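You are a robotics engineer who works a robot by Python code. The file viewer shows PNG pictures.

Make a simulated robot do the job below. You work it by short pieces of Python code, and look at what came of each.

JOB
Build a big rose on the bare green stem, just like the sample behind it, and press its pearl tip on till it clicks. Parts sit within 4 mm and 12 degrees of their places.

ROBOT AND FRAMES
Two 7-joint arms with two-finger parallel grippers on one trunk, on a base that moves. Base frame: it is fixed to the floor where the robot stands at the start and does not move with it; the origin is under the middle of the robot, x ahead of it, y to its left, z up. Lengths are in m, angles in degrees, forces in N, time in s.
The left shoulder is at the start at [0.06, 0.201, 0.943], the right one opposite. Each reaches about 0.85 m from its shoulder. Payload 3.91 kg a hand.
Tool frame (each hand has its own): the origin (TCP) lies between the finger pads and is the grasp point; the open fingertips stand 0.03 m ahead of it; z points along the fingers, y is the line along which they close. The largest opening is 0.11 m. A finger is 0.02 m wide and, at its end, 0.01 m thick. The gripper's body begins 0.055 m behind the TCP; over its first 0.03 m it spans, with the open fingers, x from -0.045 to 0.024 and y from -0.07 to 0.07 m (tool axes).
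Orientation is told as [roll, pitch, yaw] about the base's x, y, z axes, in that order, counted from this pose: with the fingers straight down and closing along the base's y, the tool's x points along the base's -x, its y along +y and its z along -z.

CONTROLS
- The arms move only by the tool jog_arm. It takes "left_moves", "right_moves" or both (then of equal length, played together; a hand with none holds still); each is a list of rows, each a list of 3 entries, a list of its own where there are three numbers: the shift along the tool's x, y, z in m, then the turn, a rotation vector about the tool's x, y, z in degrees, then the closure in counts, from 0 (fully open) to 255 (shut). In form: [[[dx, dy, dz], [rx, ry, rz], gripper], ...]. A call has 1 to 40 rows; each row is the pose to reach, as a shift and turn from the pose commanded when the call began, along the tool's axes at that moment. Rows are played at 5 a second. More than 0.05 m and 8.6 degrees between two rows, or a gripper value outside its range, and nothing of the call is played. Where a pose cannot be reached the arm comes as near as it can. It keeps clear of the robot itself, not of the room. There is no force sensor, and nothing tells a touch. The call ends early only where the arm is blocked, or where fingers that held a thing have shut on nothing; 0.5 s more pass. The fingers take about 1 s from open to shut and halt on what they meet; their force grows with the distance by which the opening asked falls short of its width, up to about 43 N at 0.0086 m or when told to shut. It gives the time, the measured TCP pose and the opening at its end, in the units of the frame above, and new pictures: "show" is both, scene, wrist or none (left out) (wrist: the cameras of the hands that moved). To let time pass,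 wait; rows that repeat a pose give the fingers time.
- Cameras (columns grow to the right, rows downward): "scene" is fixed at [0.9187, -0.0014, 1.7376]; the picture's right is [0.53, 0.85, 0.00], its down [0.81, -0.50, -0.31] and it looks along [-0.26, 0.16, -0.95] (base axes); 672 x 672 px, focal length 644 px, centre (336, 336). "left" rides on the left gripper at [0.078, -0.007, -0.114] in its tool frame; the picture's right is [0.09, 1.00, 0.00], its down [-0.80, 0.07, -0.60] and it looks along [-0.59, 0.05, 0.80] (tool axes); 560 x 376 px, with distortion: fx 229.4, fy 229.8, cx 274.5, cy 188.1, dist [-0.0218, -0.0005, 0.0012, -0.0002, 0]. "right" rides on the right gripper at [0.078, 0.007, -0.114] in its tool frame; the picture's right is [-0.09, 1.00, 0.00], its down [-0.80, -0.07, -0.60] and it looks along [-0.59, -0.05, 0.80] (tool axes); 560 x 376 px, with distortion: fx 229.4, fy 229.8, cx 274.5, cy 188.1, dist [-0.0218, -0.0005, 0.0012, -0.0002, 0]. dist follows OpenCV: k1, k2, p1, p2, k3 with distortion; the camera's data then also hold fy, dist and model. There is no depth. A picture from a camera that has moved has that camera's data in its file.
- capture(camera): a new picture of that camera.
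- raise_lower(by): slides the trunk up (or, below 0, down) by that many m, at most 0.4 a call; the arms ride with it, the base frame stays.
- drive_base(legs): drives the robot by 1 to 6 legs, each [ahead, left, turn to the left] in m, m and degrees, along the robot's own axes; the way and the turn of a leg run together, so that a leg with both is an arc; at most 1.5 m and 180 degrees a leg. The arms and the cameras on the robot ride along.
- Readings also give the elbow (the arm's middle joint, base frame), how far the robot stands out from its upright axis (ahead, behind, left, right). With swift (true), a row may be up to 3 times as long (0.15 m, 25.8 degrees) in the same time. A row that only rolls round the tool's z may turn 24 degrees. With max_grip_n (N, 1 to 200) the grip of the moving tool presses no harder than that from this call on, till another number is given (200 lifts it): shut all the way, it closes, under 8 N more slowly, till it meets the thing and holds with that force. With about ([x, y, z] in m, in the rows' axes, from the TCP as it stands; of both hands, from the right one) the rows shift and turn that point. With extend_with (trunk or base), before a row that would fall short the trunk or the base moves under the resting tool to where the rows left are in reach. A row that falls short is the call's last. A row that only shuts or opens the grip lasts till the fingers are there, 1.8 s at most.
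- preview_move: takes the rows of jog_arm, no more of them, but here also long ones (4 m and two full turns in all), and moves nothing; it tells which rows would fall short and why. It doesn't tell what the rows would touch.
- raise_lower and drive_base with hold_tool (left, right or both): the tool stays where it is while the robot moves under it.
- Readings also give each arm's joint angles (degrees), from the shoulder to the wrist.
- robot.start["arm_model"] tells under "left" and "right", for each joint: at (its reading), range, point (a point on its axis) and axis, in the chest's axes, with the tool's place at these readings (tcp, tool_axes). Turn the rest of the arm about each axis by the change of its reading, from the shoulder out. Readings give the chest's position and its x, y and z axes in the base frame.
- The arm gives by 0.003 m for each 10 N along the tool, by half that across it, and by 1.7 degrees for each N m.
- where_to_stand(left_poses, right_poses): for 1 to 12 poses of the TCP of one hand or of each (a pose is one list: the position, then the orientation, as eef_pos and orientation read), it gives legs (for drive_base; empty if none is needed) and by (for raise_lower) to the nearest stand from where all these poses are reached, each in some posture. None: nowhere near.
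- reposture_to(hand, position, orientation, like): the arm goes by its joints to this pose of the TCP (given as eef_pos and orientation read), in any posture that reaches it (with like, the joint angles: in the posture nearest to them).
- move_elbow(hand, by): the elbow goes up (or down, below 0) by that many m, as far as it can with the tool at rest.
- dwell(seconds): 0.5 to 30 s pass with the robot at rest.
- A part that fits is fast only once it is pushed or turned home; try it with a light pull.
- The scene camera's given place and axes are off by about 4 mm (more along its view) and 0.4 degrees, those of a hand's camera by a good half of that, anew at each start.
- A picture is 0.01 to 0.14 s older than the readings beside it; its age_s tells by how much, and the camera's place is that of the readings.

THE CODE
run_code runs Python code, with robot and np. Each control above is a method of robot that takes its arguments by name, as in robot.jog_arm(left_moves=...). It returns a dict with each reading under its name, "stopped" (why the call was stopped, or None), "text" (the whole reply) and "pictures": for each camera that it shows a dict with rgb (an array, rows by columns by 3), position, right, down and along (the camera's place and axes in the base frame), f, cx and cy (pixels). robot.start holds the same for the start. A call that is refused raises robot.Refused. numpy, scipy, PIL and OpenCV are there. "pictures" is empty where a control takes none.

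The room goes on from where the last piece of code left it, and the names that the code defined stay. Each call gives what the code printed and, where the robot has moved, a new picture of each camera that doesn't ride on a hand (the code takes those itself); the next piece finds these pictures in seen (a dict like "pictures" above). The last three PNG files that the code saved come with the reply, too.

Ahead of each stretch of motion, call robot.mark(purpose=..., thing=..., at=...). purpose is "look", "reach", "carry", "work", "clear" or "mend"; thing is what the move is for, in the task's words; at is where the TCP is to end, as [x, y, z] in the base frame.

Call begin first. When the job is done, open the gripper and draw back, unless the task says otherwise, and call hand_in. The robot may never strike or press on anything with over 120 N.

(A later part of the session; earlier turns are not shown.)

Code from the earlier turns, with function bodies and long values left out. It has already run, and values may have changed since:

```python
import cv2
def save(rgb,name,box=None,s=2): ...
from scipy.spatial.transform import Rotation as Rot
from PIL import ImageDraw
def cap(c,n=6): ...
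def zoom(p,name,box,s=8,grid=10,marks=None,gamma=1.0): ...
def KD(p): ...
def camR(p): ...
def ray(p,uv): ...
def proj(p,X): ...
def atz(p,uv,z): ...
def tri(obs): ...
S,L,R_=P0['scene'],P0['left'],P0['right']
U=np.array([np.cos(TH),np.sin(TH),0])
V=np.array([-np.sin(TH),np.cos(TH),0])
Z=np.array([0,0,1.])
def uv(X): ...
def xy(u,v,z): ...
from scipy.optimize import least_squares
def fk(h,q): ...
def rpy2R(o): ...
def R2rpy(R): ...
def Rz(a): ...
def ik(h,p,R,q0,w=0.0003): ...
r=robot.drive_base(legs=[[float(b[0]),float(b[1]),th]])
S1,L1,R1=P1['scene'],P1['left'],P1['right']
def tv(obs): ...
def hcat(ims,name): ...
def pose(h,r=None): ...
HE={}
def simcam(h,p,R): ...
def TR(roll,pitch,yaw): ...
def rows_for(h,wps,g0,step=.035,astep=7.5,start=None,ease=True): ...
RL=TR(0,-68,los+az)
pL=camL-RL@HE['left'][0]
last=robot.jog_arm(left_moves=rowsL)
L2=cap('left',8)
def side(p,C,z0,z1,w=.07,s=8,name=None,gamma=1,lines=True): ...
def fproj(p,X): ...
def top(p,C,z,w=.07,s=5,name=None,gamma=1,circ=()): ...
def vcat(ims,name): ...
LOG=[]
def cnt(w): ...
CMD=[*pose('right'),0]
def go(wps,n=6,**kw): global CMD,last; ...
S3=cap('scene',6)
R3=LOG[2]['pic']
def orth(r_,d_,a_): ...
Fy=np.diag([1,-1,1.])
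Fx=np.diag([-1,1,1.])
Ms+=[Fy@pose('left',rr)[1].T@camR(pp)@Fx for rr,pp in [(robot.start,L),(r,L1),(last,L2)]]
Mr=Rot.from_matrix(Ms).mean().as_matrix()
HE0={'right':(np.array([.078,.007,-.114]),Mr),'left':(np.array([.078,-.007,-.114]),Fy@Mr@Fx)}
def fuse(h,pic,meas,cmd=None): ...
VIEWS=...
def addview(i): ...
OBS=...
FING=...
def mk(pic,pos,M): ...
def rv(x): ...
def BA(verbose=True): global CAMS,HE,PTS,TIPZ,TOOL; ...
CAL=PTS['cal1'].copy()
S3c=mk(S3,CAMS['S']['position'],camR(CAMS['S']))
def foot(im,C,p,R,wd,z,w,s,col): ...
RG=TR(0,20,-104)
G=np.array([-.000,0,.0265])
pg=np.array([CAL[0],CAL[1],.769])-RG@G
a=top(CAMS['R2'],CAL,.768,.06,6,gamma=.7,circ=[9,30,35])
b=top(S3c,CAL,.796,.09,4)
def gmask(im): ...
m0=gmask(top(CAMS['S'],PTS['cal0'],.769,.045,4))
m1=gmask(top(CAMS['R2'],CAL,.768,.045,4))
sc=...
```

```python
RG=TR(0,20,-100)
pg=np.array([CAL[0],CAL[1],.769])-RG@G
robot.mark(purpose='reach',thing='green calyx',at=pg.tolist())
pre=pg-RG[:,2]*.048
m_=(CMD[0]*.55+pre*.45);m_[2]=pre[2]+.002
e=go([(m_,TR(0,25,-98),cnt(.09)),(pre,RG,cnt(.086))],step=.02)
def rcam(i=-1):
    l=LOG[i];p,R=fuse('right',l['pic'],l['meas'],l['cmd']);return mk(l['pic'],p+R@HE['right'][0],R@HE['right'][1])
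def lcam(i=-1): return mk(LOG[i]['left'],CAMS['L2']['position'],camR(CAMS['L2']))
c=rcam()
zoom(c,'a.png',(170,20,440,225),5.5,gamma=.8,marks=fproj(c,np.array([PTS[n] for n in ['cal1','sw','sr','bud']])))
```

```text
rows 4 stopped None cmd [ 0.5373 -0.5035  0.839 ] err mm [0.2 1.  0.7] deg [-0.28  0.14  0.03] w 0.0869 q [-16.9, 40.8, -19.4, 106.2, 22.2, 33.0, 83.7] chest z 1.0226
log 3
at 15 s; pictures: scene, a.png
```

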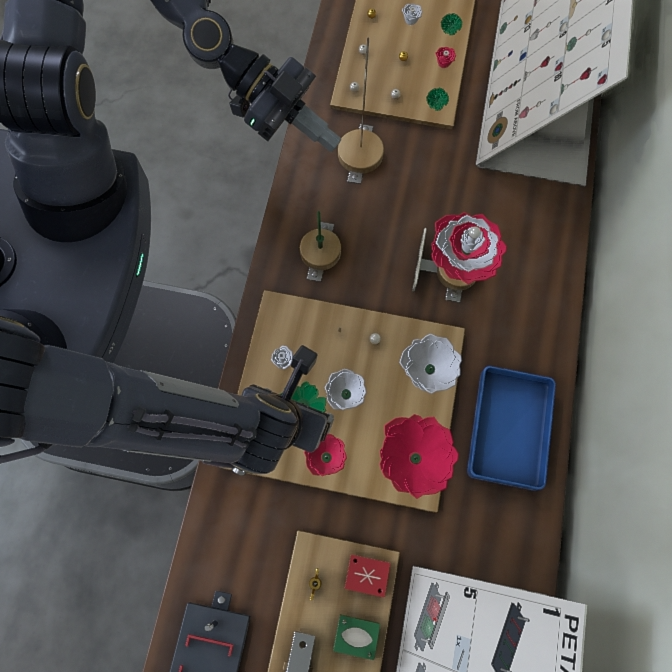

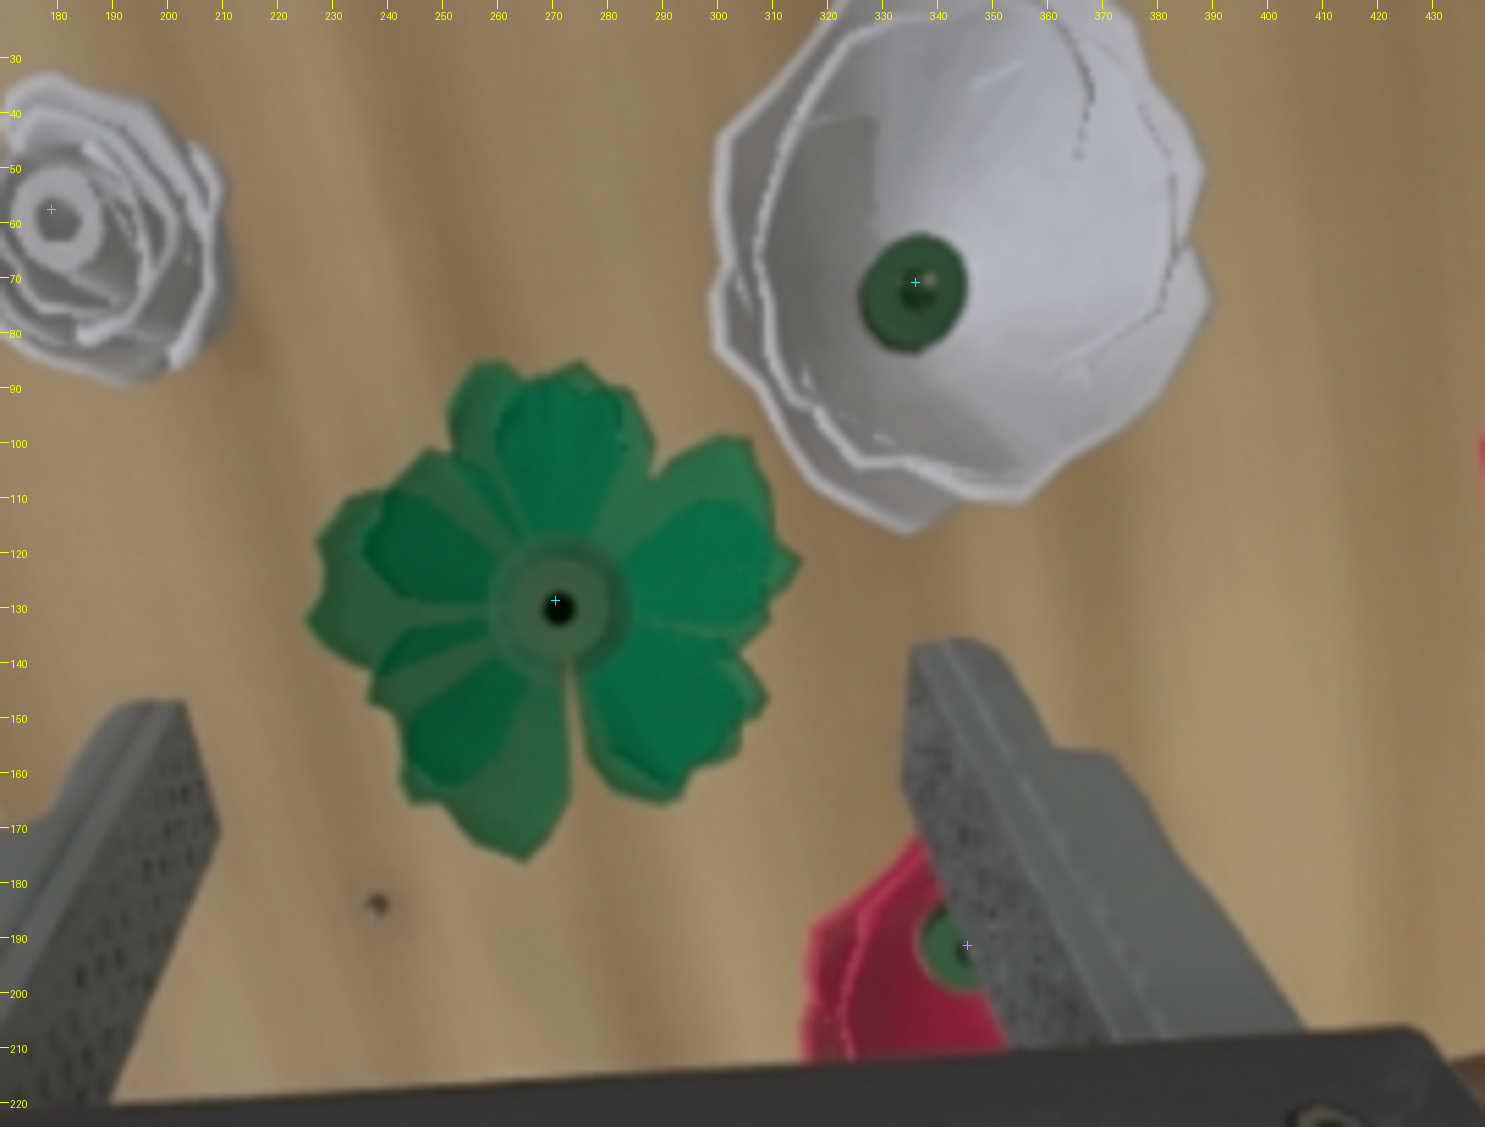

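```python
addview(3);OBS['cal1']['R3']=(271,130.1);OBS['sw']['R3']=(336.5,72);OBS['bud']['R3']=(179.8,59)
BA(False);print(uv(PTS['cal1']),HE['right'][0],TIPZ)
CAL=PTS['cal1'].copy()
pg=np.array([CAL[0],CAL[1],.7682])-RG@G
e=go([(pg,RG,cnt(.086))],step=.014,n=3)
def grip(g,**kw):
    global last
    last=robot.jog_arm(right_moves=[[[0,0,0],[0,0,0],g]],**kw);CMD[2]=g
    p,R=pose('right');print('w',last['right_gripper_width'],'stopped',last['stopped'],'err',(uv(p-CMD[0])*1000).round(1))
    LOG.append(dict(pic=cap('right',6),left=cap('left',6),meas=(p,R),cmd=(CMD[0].copy(),CMD[1].copy()),w=last['right_gripper_width']));print('log',len(LOG)-1)
grip(255,max_grip_n=10)
hcat([zoom(rcam(-2),None,(180,70,370,225),4,gamma=.8),zoom(rcam(),None,(180,70,370,225),4,gamma=.8)],'a.png')
```

```text
[ 0.5416 -0.479   0.7687] [ 0.0736  0.0096 -0.11  ] 28.462334407407585
rows 4 stopped None cmd [ 0.5401 -0.4879  0.7931] err mm [-0.1  0.6  0.6] deg [-0.3   0.05 -0.  ] w 0.0868 q [-13.9, 47.8, -15.8, 105.2, 25.1, 26.5, 81.1] chest z 1.0227
log 4
w 0.0668 stopped None err [-0.2  0.6  0.7]
log 5
at 18 s; pictures: scene, a.png
```

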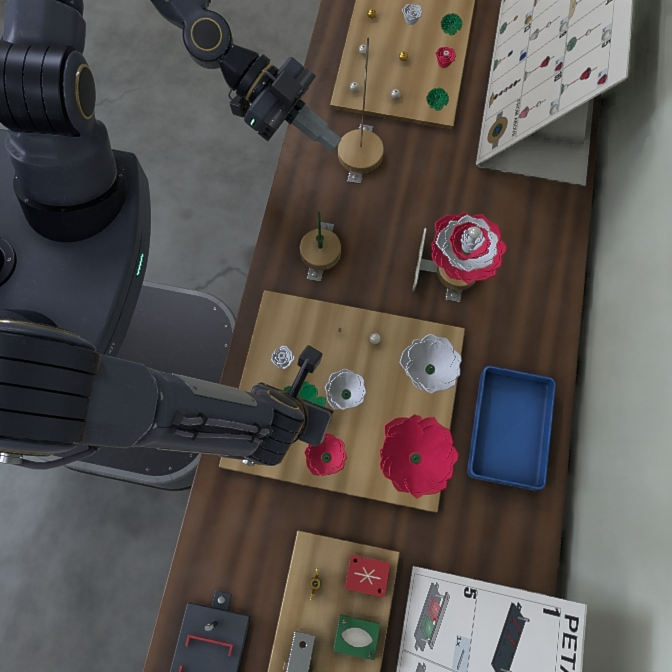

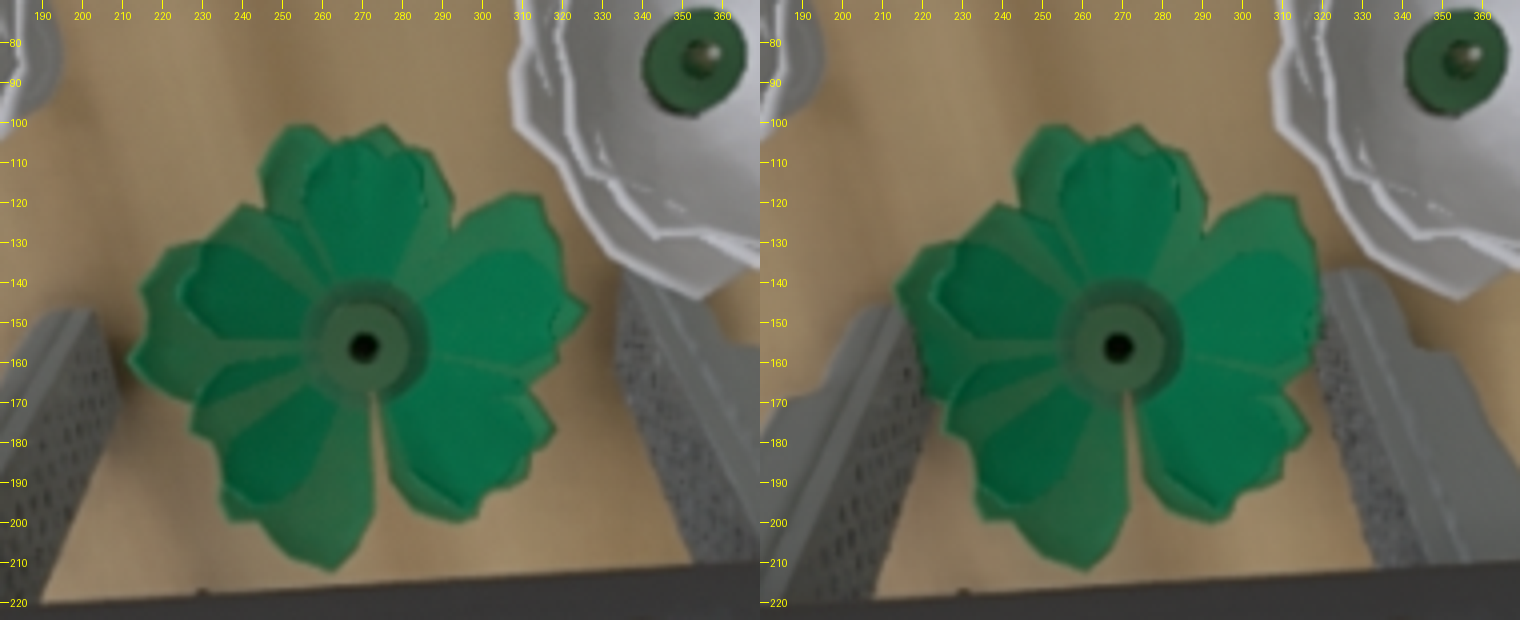

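```python
def blob(pic,uv0,rad,fn,thr=None):
    """centroid of the region where fn(rgb) is high, near uv0"""
    a=fn(pic['rgb'].astype(float));yy,xx=np.mgrid[:a.shape[0],:a.shape[1]];c=np.array(uv0,float)
    for _ in range(6):
        d=np.hypot(xx-c[0],yy-c[1]);m=d<rad
        lo=np.median(a[(d>rad-1.5)&m]);hi=np.percentile(a[m],95)
        w=np.clip(((a-lo)/(hi-lo)-.3)/.4,0,1)*m;c=np.array([(w*xx).sum(),(w*yy).sum()])/w.sum()
    return c.round(2),round(2*np.sqrt(w.sum()/np.pi),2)
dark=lambda a:-a.mean(-1)
h4=blob(LOG[4]['pic'],(270.3,156.2),7,dark);h5=blob(LOG[5]['pic'],(269,156.2),7,dark);print(h4,h5)
addview(4);OBS['cal1']['R4']=tuple(h4[0]);OBS['sw']['R4']=(354.5,84)
BA(False);print(uv(PTS['cal1']))
def tcam(pic): return mk(pic,*HE['right'])
p4,R4=TOOL['R4'];Hc=R4.T@(atz(CAMS['R4'],h5[0],PTS['cal1'][2])-p4);print('hub top in tool',Hc)
TIP=PTS['tip'].copy();print(uv(TIP))
RP=TR(0,20,-73)
over=np.array([TIP[0],TIP[1],.905])-RP@Hc
robot.mark(purpose='carry',thing='green calyx',at=(over-Z*.096).tolist())
up=pg-RG[:,2]*.045
e=go([(up,RG,255,.018),(up+xy(-.008,.06,.055),TR(0,20,-90),255,.03),(over-V*.05+Z*.002,RP,255,.03)])
print(blob(e['pic'],(269,156.2),7,dark))
c=rcam()
zoom(c,'a.png',(170,20,400,225),6,gamma=.8,marks=fproj(c,np.array([PTS[n] for n in ['tip','collar','screw','screw2']])))
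save(e['left']['rgb'][0:210,0:300][::-1,::-1],'l2.png',None,4.5)
```

```text
(array([270.54, 156.41]), np.float64(7.42)) (array([269.16, 156.5 ]), np.float64(7.49))
[ 0.5419 -0.4791  0.7687]
hub top in tool [-0.0003 -0.0001  0.0265]
[ 0.5121 -0.2148  0.8866]
rows 12 stopped None cmd [ 0.5148 -0.2731  0.932 ] err mm [ 0.1  1.1 -1.1] deg [-0.15  0.15 -0.23] w 0.0668 q [-42.2, 48.8, -14.0, 84.9, 16.1, 53.4, 96.8] chest z 1.0234
log 6
(array([268.37, 158.81]), np.float64(4.74))
at 21 s; pictures: scene, a.png, l2.png
```

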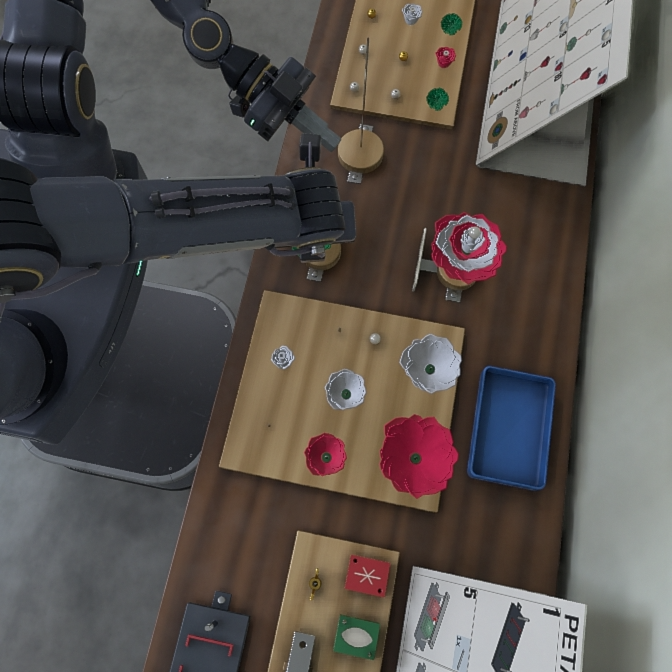

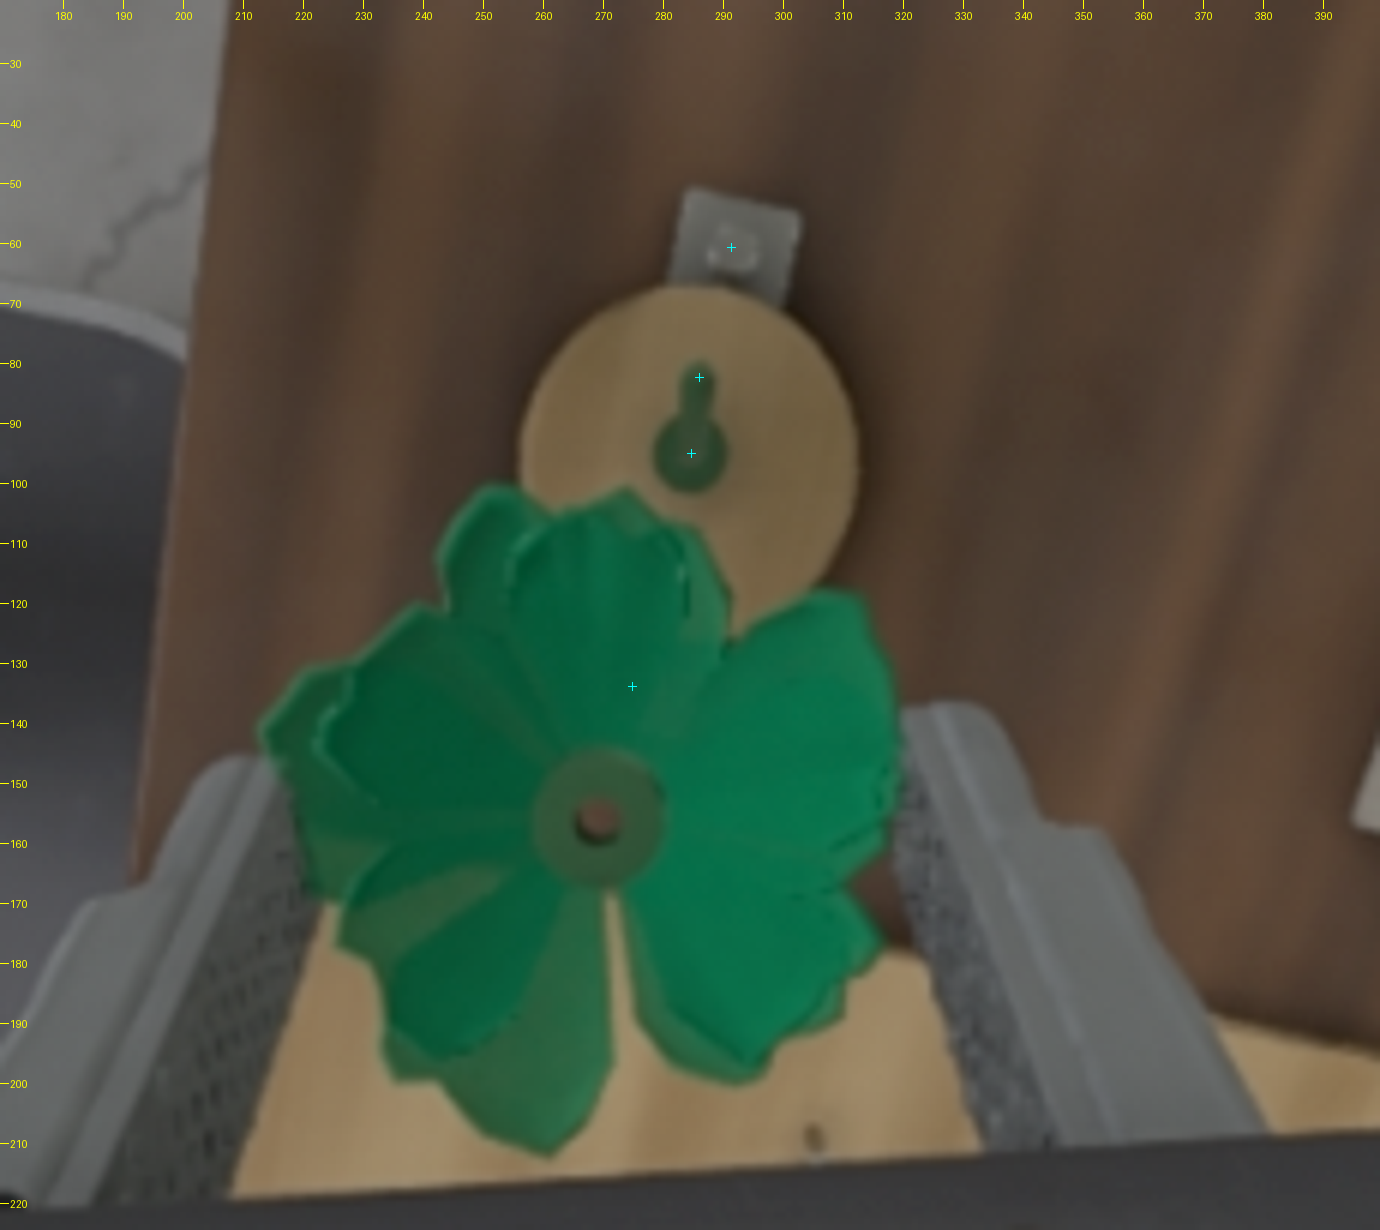

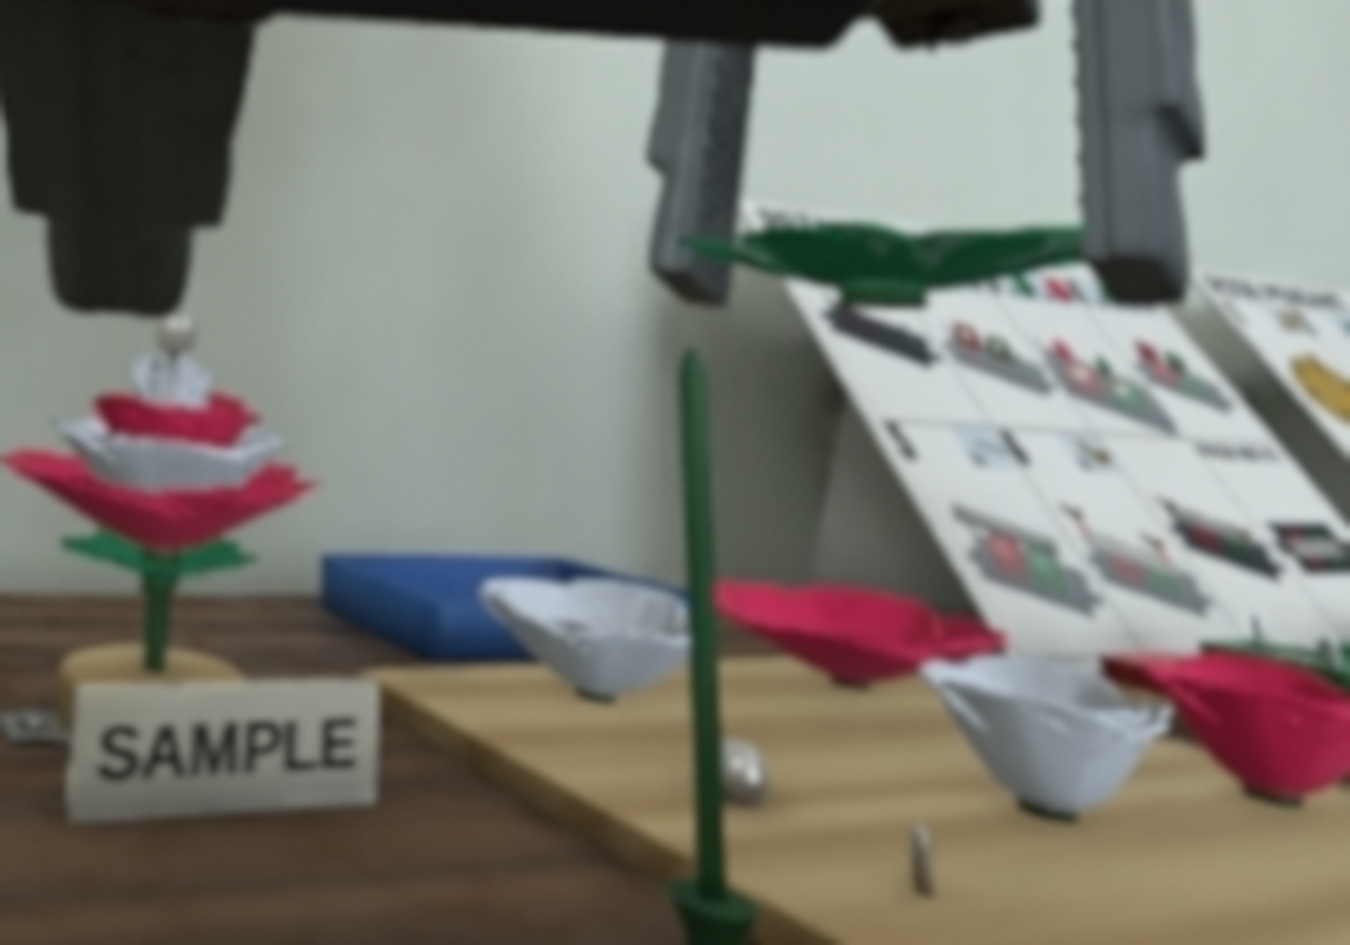

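```python
addview(6);OBS['tip']['R6']=(285.9,82.3);OBS['collar']['R6']=(284.3,95.1);OBS['screw2']['R6']=(291.5,60.8)
BA(False);TIP=PTS['tip'].copy();print(uv(TIP))
over=np.array([TIP[0],TIP[1],.901])-RP@Hc
e=go([(over-V*.012+Z*.004,RP,255),(over,RP,255)],step=.016)
def check(H,name='a.png',zr=(.865,.925),gam=.7):
    c=rcam();p,R=fuse('right',LOG[-1]['pic'],LOG[-1]['meas'],LOG[-1]['cmd']);X=p+R@H
    print('hub-tip mm',(uv(X-TIP)*1000).round(1))
    m=fproj(c,np.array([TIP]));u0,v0=fproj(c,X).round().astype(int)
    hcat([zoom(c,None,(u0-25,v0-25,u0+25,v0+25),14,gamma=gam,marks=m),side(lcam(),TIP,zr[0],zr[1],.03,12,gamma=gam)],name)
check(Hc)
```

```text
[ 0.512  -0.2147  0.8866]
rows 4 stopped None cmd [ 0.5147 -0.223   0.926 ] err mm [ 0.6  2.1 -0. ] deg [-0.06  0.18  0.27] w 0.0668 q [-45.3, 54.9, -13.2, 77.4, 16.7, 54.8, 101.0] chest z 1.0234
log 7
hub-tip mm [ 0.   0.7 14.7]
at 22 s; pictures: scene, a.png
```

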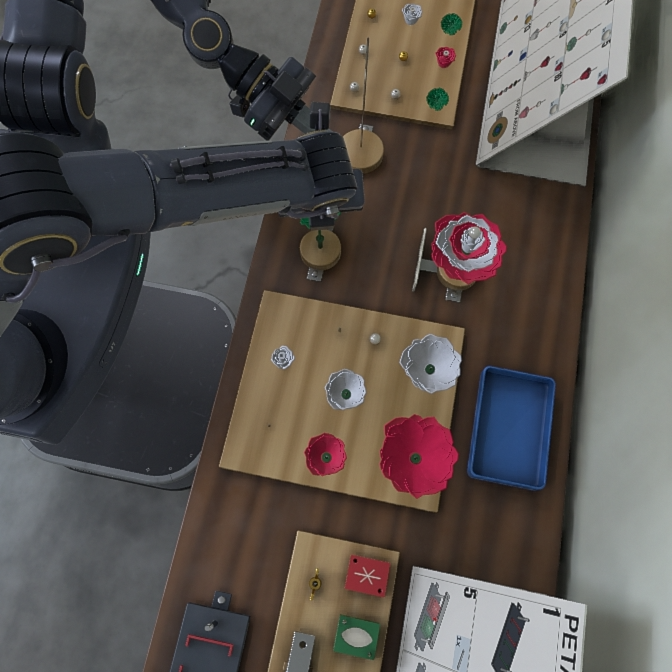

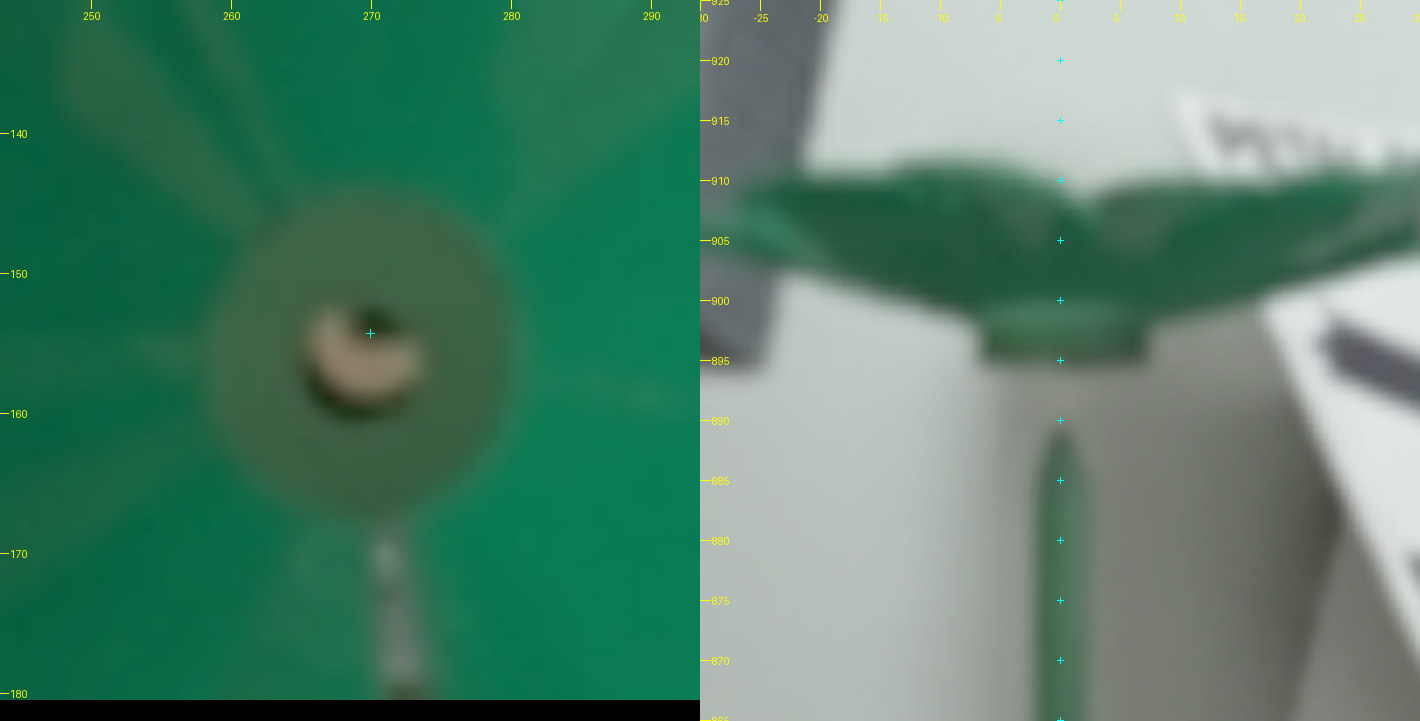

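```python
over=over+V*.0004
e=go([(over-Z*.020,RP,255)],step=.005)
check(Hc,zr=(.85,.91))
```

```text
rows 5 stopped None cmd [ 0.5147 -0.2226  0.906 ] err mm [-1.  -0.1 -0.4] deg [-0.06  0.18  0.27] w 0.0668 q [-44.5, 56.5, -12.8, 78.5, 17.1, 52.1, 99.9] chest z 1.0234
log 8
hub-tip mm [-0.8  0.  -5.6]
at 24 s; pictures: scene, a.png
```

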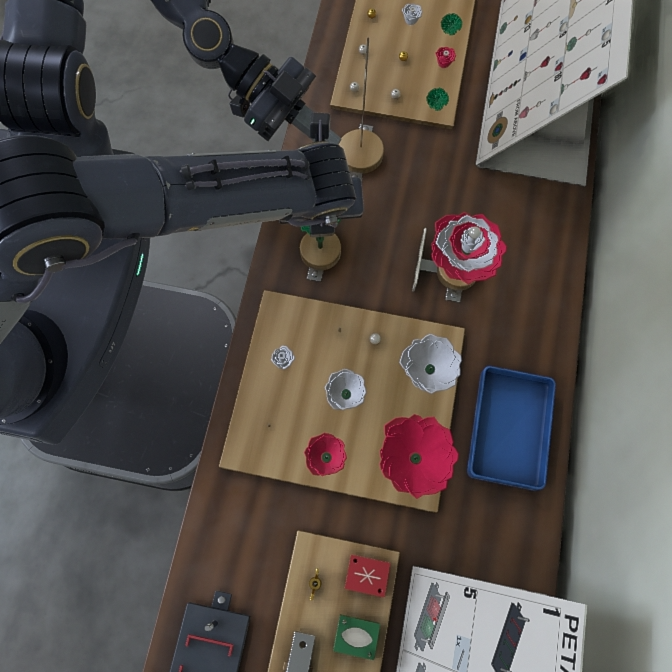

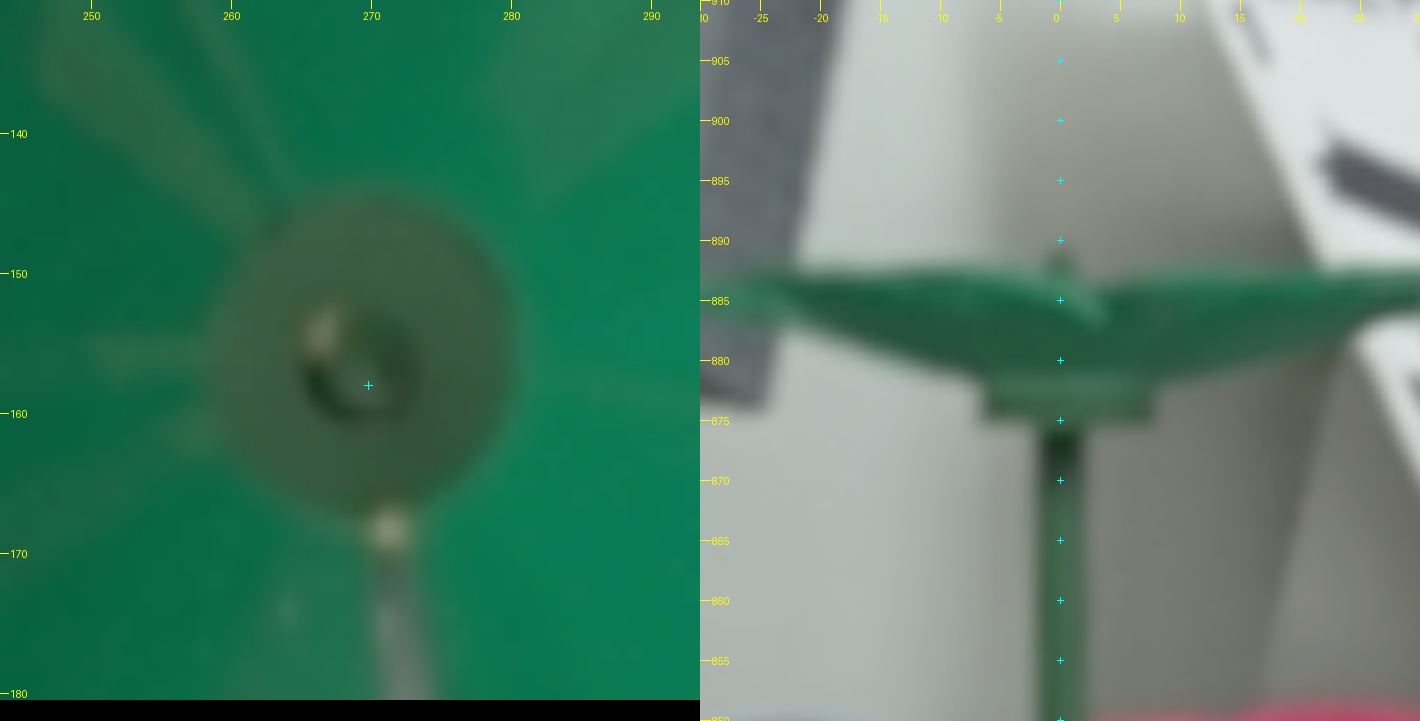

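```python
over=over+U*.0005
e=go([(over-Z*.0945,RP,255)],step=.011)
check(Hc,zr=(.785,.845))
```

```text
rows 7 stopped None cmd [ 0.5152 -0.2226  0.8315] err mm [-1.4  1.4  1.2] deg [-0.06  0.18  0.27] w 0.0668 q [-41.4, 63.8, -11.0, 80.1, 18.6, 43.3, 96.0] chest z 1.0234
log 9
hub-tip mm [ -0.5   0.7 -79.8]
at 26 s; pictures: scene, a.png
```

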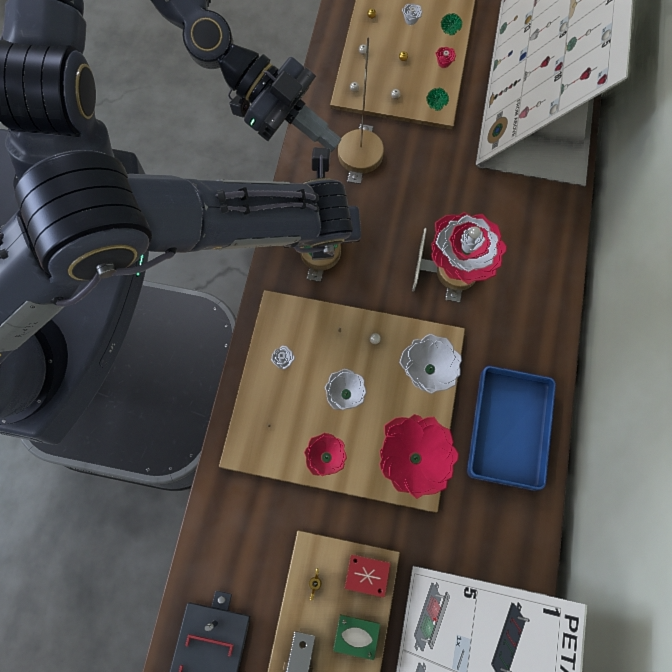

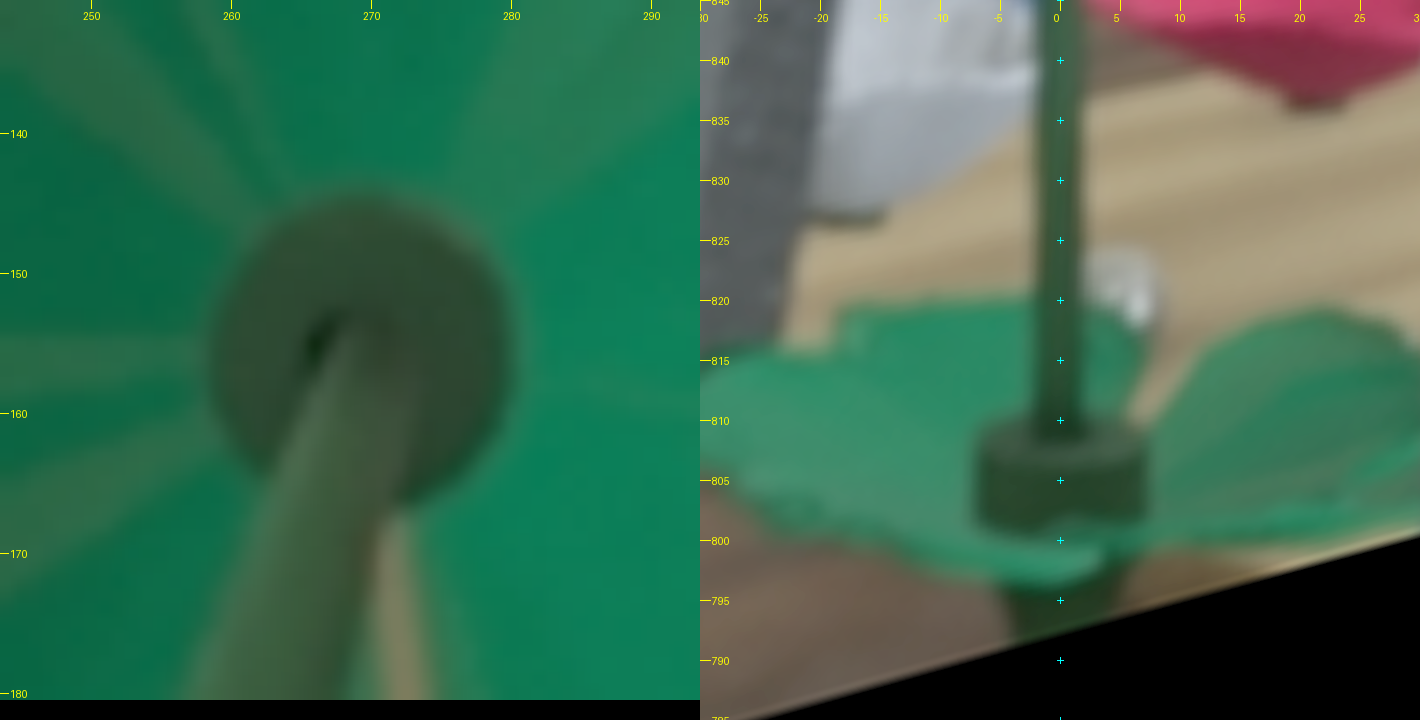

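```python
print('tray',uv(atz(S,(468,470),.78)),uv(atz(S,(482,370),.78)))
OFF=uv(over+RP@Hc-TIP)*[1,1,0];print(OFF)
back=CMD[0]-RP[:,2]*.06
robot.mark(purpose='clear',thing='green calyx',at=back.tolist())
grip(cnt(.09))
BR=PTS['br'].copy();RB=TR(0,24,-98);GB=np.array([0,0,.022])
hov=np.array([BR[0],BR[1],.818])-RB@GB
robot.mark(purpose='reach',thing='big red petal cup',at=(hov-Z*.03).tolist())
e=go([(CMD[0]+xy(.008,-.035,.03),RP,cnt(.1),.025),(xy(.56,-.34,.885),TR(0,21,-79),0,.04),(hov+xy(-.02,.02,.025),RB,0,.04),(hov,RB,0,.02)])
c=rcam()
zoom(c,'a.png',(150,40,400,225),5.5,gamma=.8,marks=fproj(c,np.array([PTS['br']])))
save(e['left']['rgb'][0:210,0:300][::-1,::-1],'l2.png',None,4)
```

```text
tray [ 0.8001 -0.5284  0.78  ] [ 0.8001 -0.3742  0.78  ]
[0.0005 0.0004 0.    ]
w 0.0903 stopped None err [-1.3  1.2  1.4]
log 10
rows 13 stopped None cmd [ 0.722  -0.5321  0.8381] err mm [ 0.1  0.6 -0.4] deg [ 0.01  0.09 -0.06] w 0.11 q [-4.8, 63.2, -17.6, 55.2, 22.5, 61.3, 84.3] chest z 1.0223
log 11
at 30 s; pictures: scene, a.png, l2.png
```

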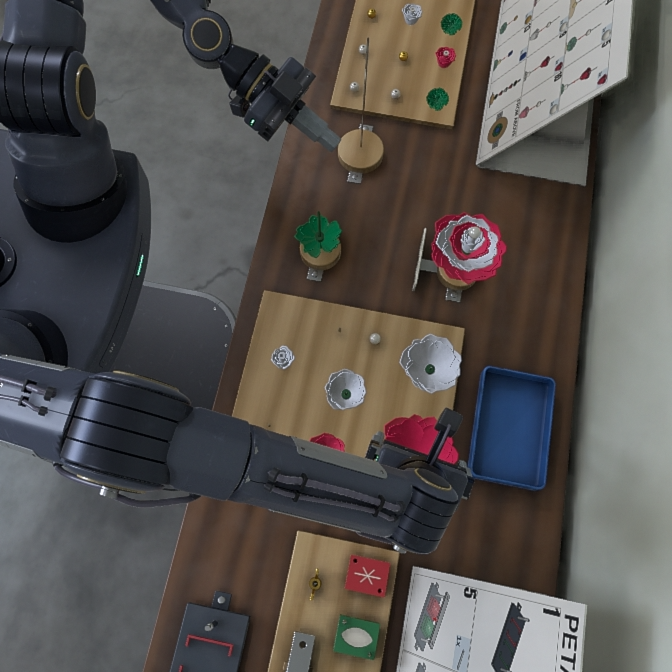

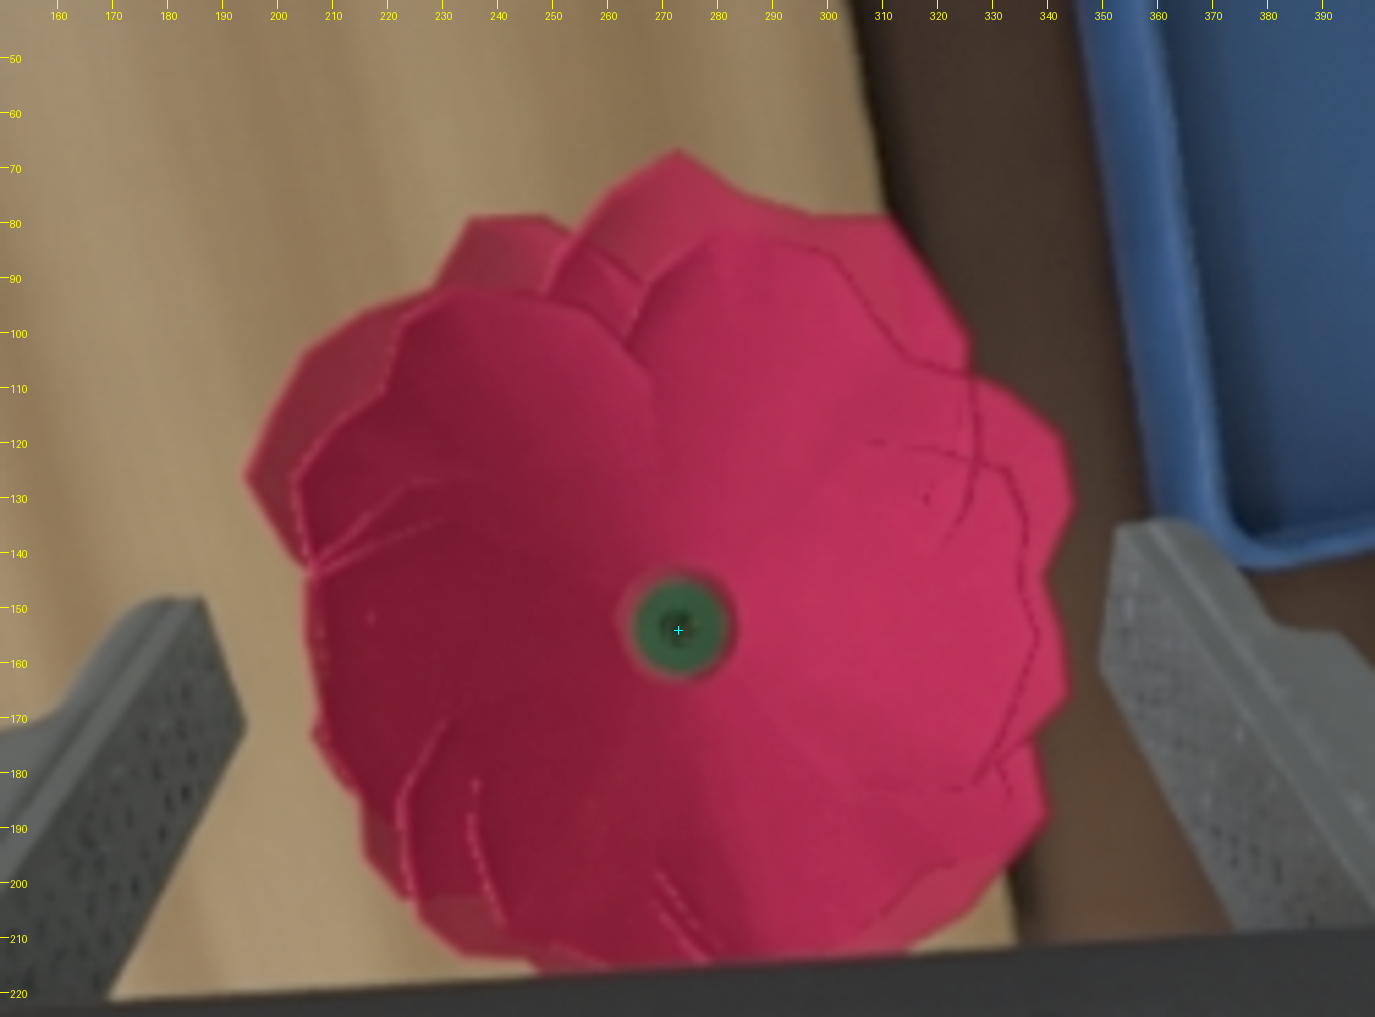

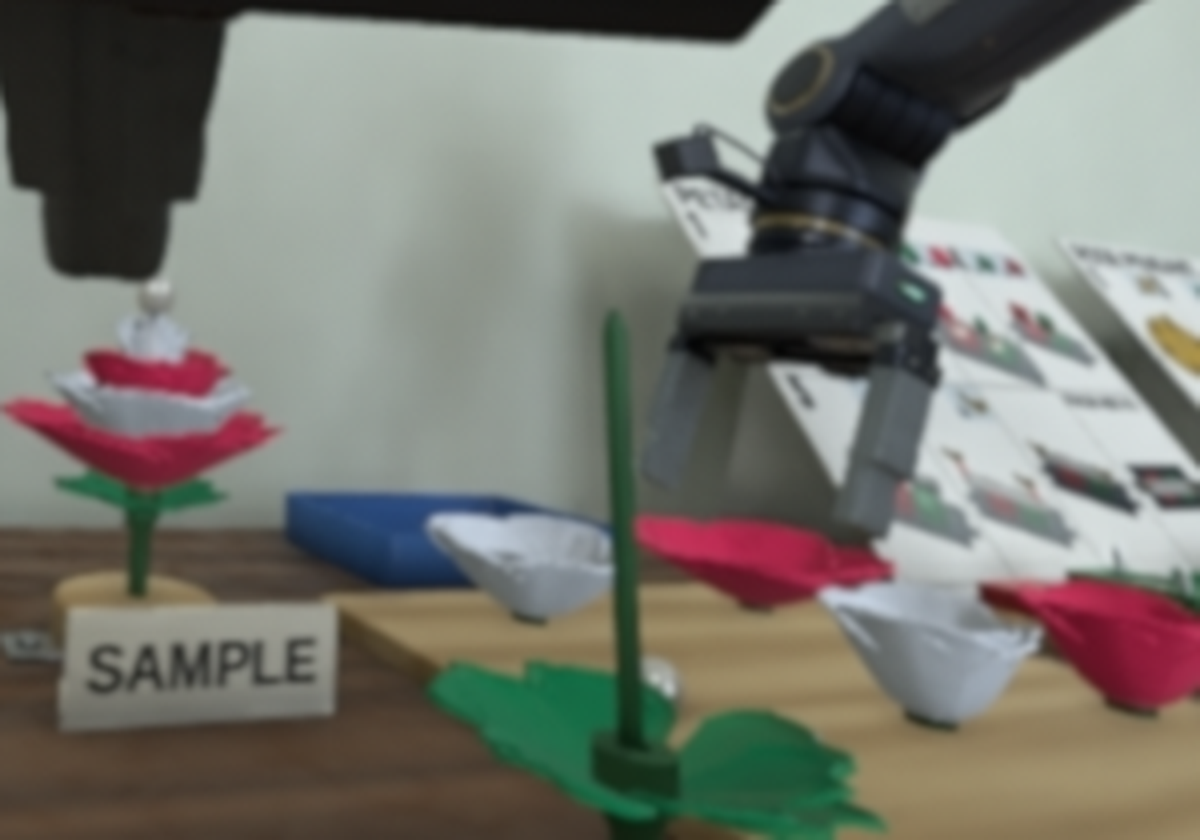

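```python
grn=lambda a:a[...,1]-a[...,0]
hb=blob(LOG[11]['pic'],(273,153.5),13,grn);print(hb)
addview(11);OBS['br']['R11']=tuple(hb[0]);BA(False);BR=PTS['br'].copy();print(uv(BR))
def radii(mask,s):
    c=mask.shape[0]/2;out=[]
    for an in range(0,360,5):
        r_=np.arange(10*s,c-25);x=c-r_*np.sin(np.radians(an));y=c-r_*np.cos(np.radians(an))
        v=mask[y.astype(int),x.astype(int)]>.5
        out.append(r_[v].max()/s if v.any() else 0)
    return np.array(out)
rc=radii(gmask(top(CAMS['R4'],PTS['cal1'],.771,.05,5)),5);print('calyx',np.percentile(rc,[25,50,75,90,100]))
im=top(CAMS['R11'],BR,.789,.072,8,circ=[50,55]);a=np.asarray(im).astype(float)
rb=radii(((a[...,0]>1.9*a[...,1])&(a[...,2]>a[...,1])).astype(float),8);print('big red',np.percentile(rb,[25,50,75,90,100]))
pg=np.array([BR[0],BR[1],.787])-RB@GB
foot(im,BR,pg,RB,.11,.787,.072,8,(255,255,255));im.save('a.png')
print('lowest',(pg+RB@np.array([-.01,0,.029]))[2],(pg+RB@np.array([.01,0,.029]))[2],uv(pg-hov))
```

```text
(array([273.1, 153.6]), np.float64(17.79))
[ 0.7234 -0.5231  0.7677]
calyx [32.55 35.   37.   40.56 44.8 ]
big red [53.75   56.625  59.5625 61.55   63.75  ]
lowest 0.7765378153657438 0.7846725482272598 [ 0.0002  0.0001 -0.031 ]
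at 30 s; pictures: a.png
```

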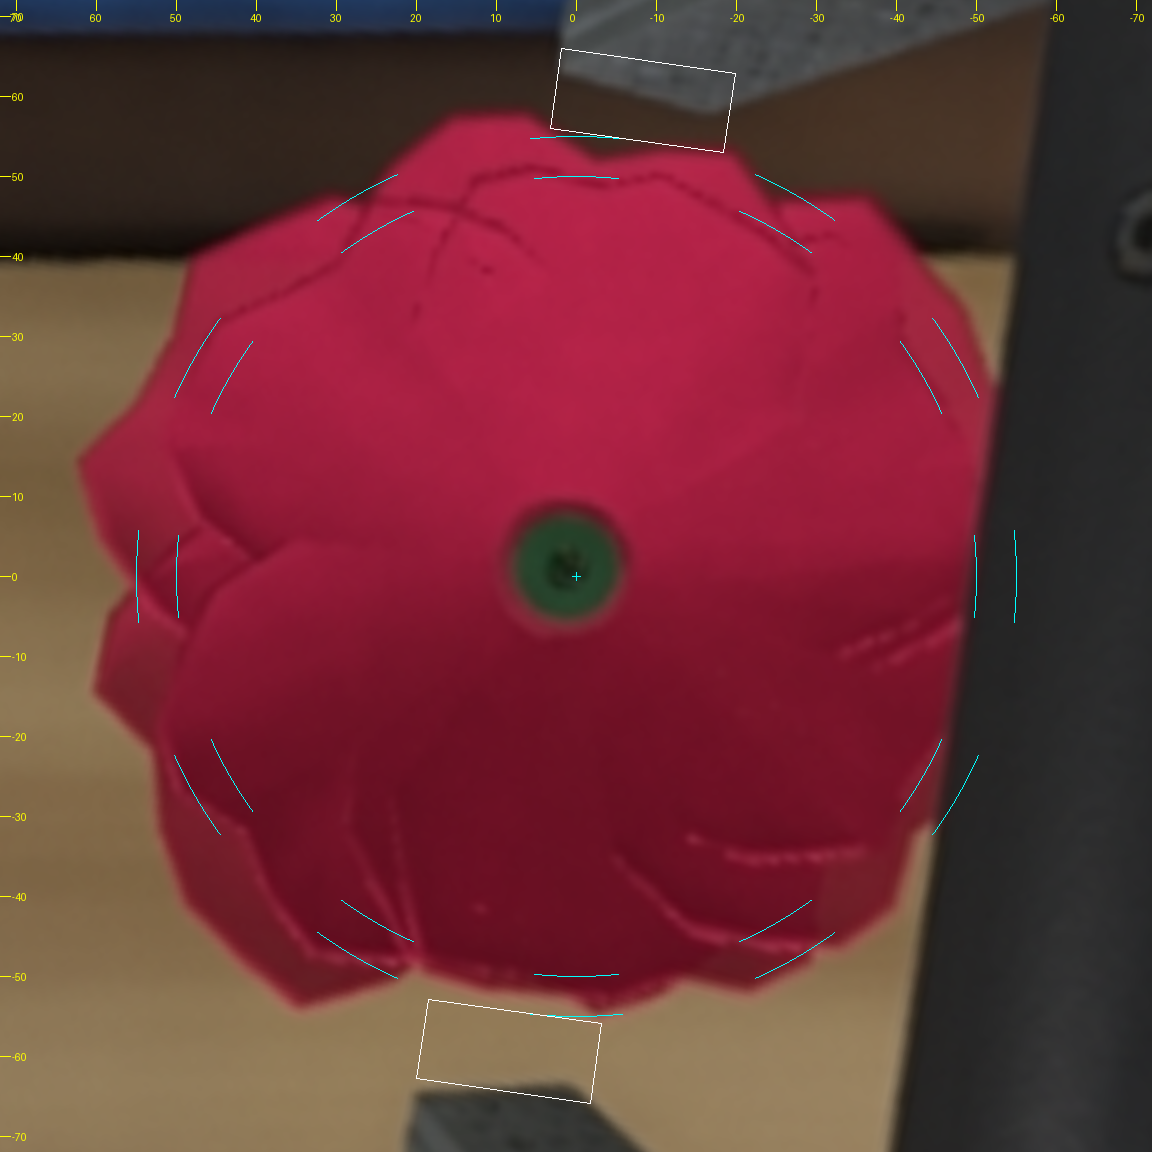

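```python
e=go([(pg+Z*.016,RB,0,.01),(pg+Z*.0075,RB,0,.004)])
c=rcam();hb=blob(e['pic'],fproj(c,BR),14,grn);print(hb,fproj(c,BR))
hcat([top(CAMS['R11'],BR,.789,.072,5,circ=[50,55]),top(c,BR,.789,.072,5,circ=[50,55])],'a.png')
vcat([side(lcam(11),BR,.75,.82,.08,7),side(lcam(),BR,.75,.82,.08,7)],'b.png')
```

```text
rows 4 stopped None cmd [ 0.7222 -0.5319  0.8146] err mm [ 1.5 -0.8  2.1] deg [-0.04 -0.27 -0.12] w 0.11 q [-3.8, 65.2, -17.2, 55.2, 22.9, 58.9, 83.1] chest z 1.0223
log 12
(array([269.18, 154.66]), np.float64(19.76)) [269.8775 154.9369]
at 31 s; pictures: scene, a.png, b.png
```

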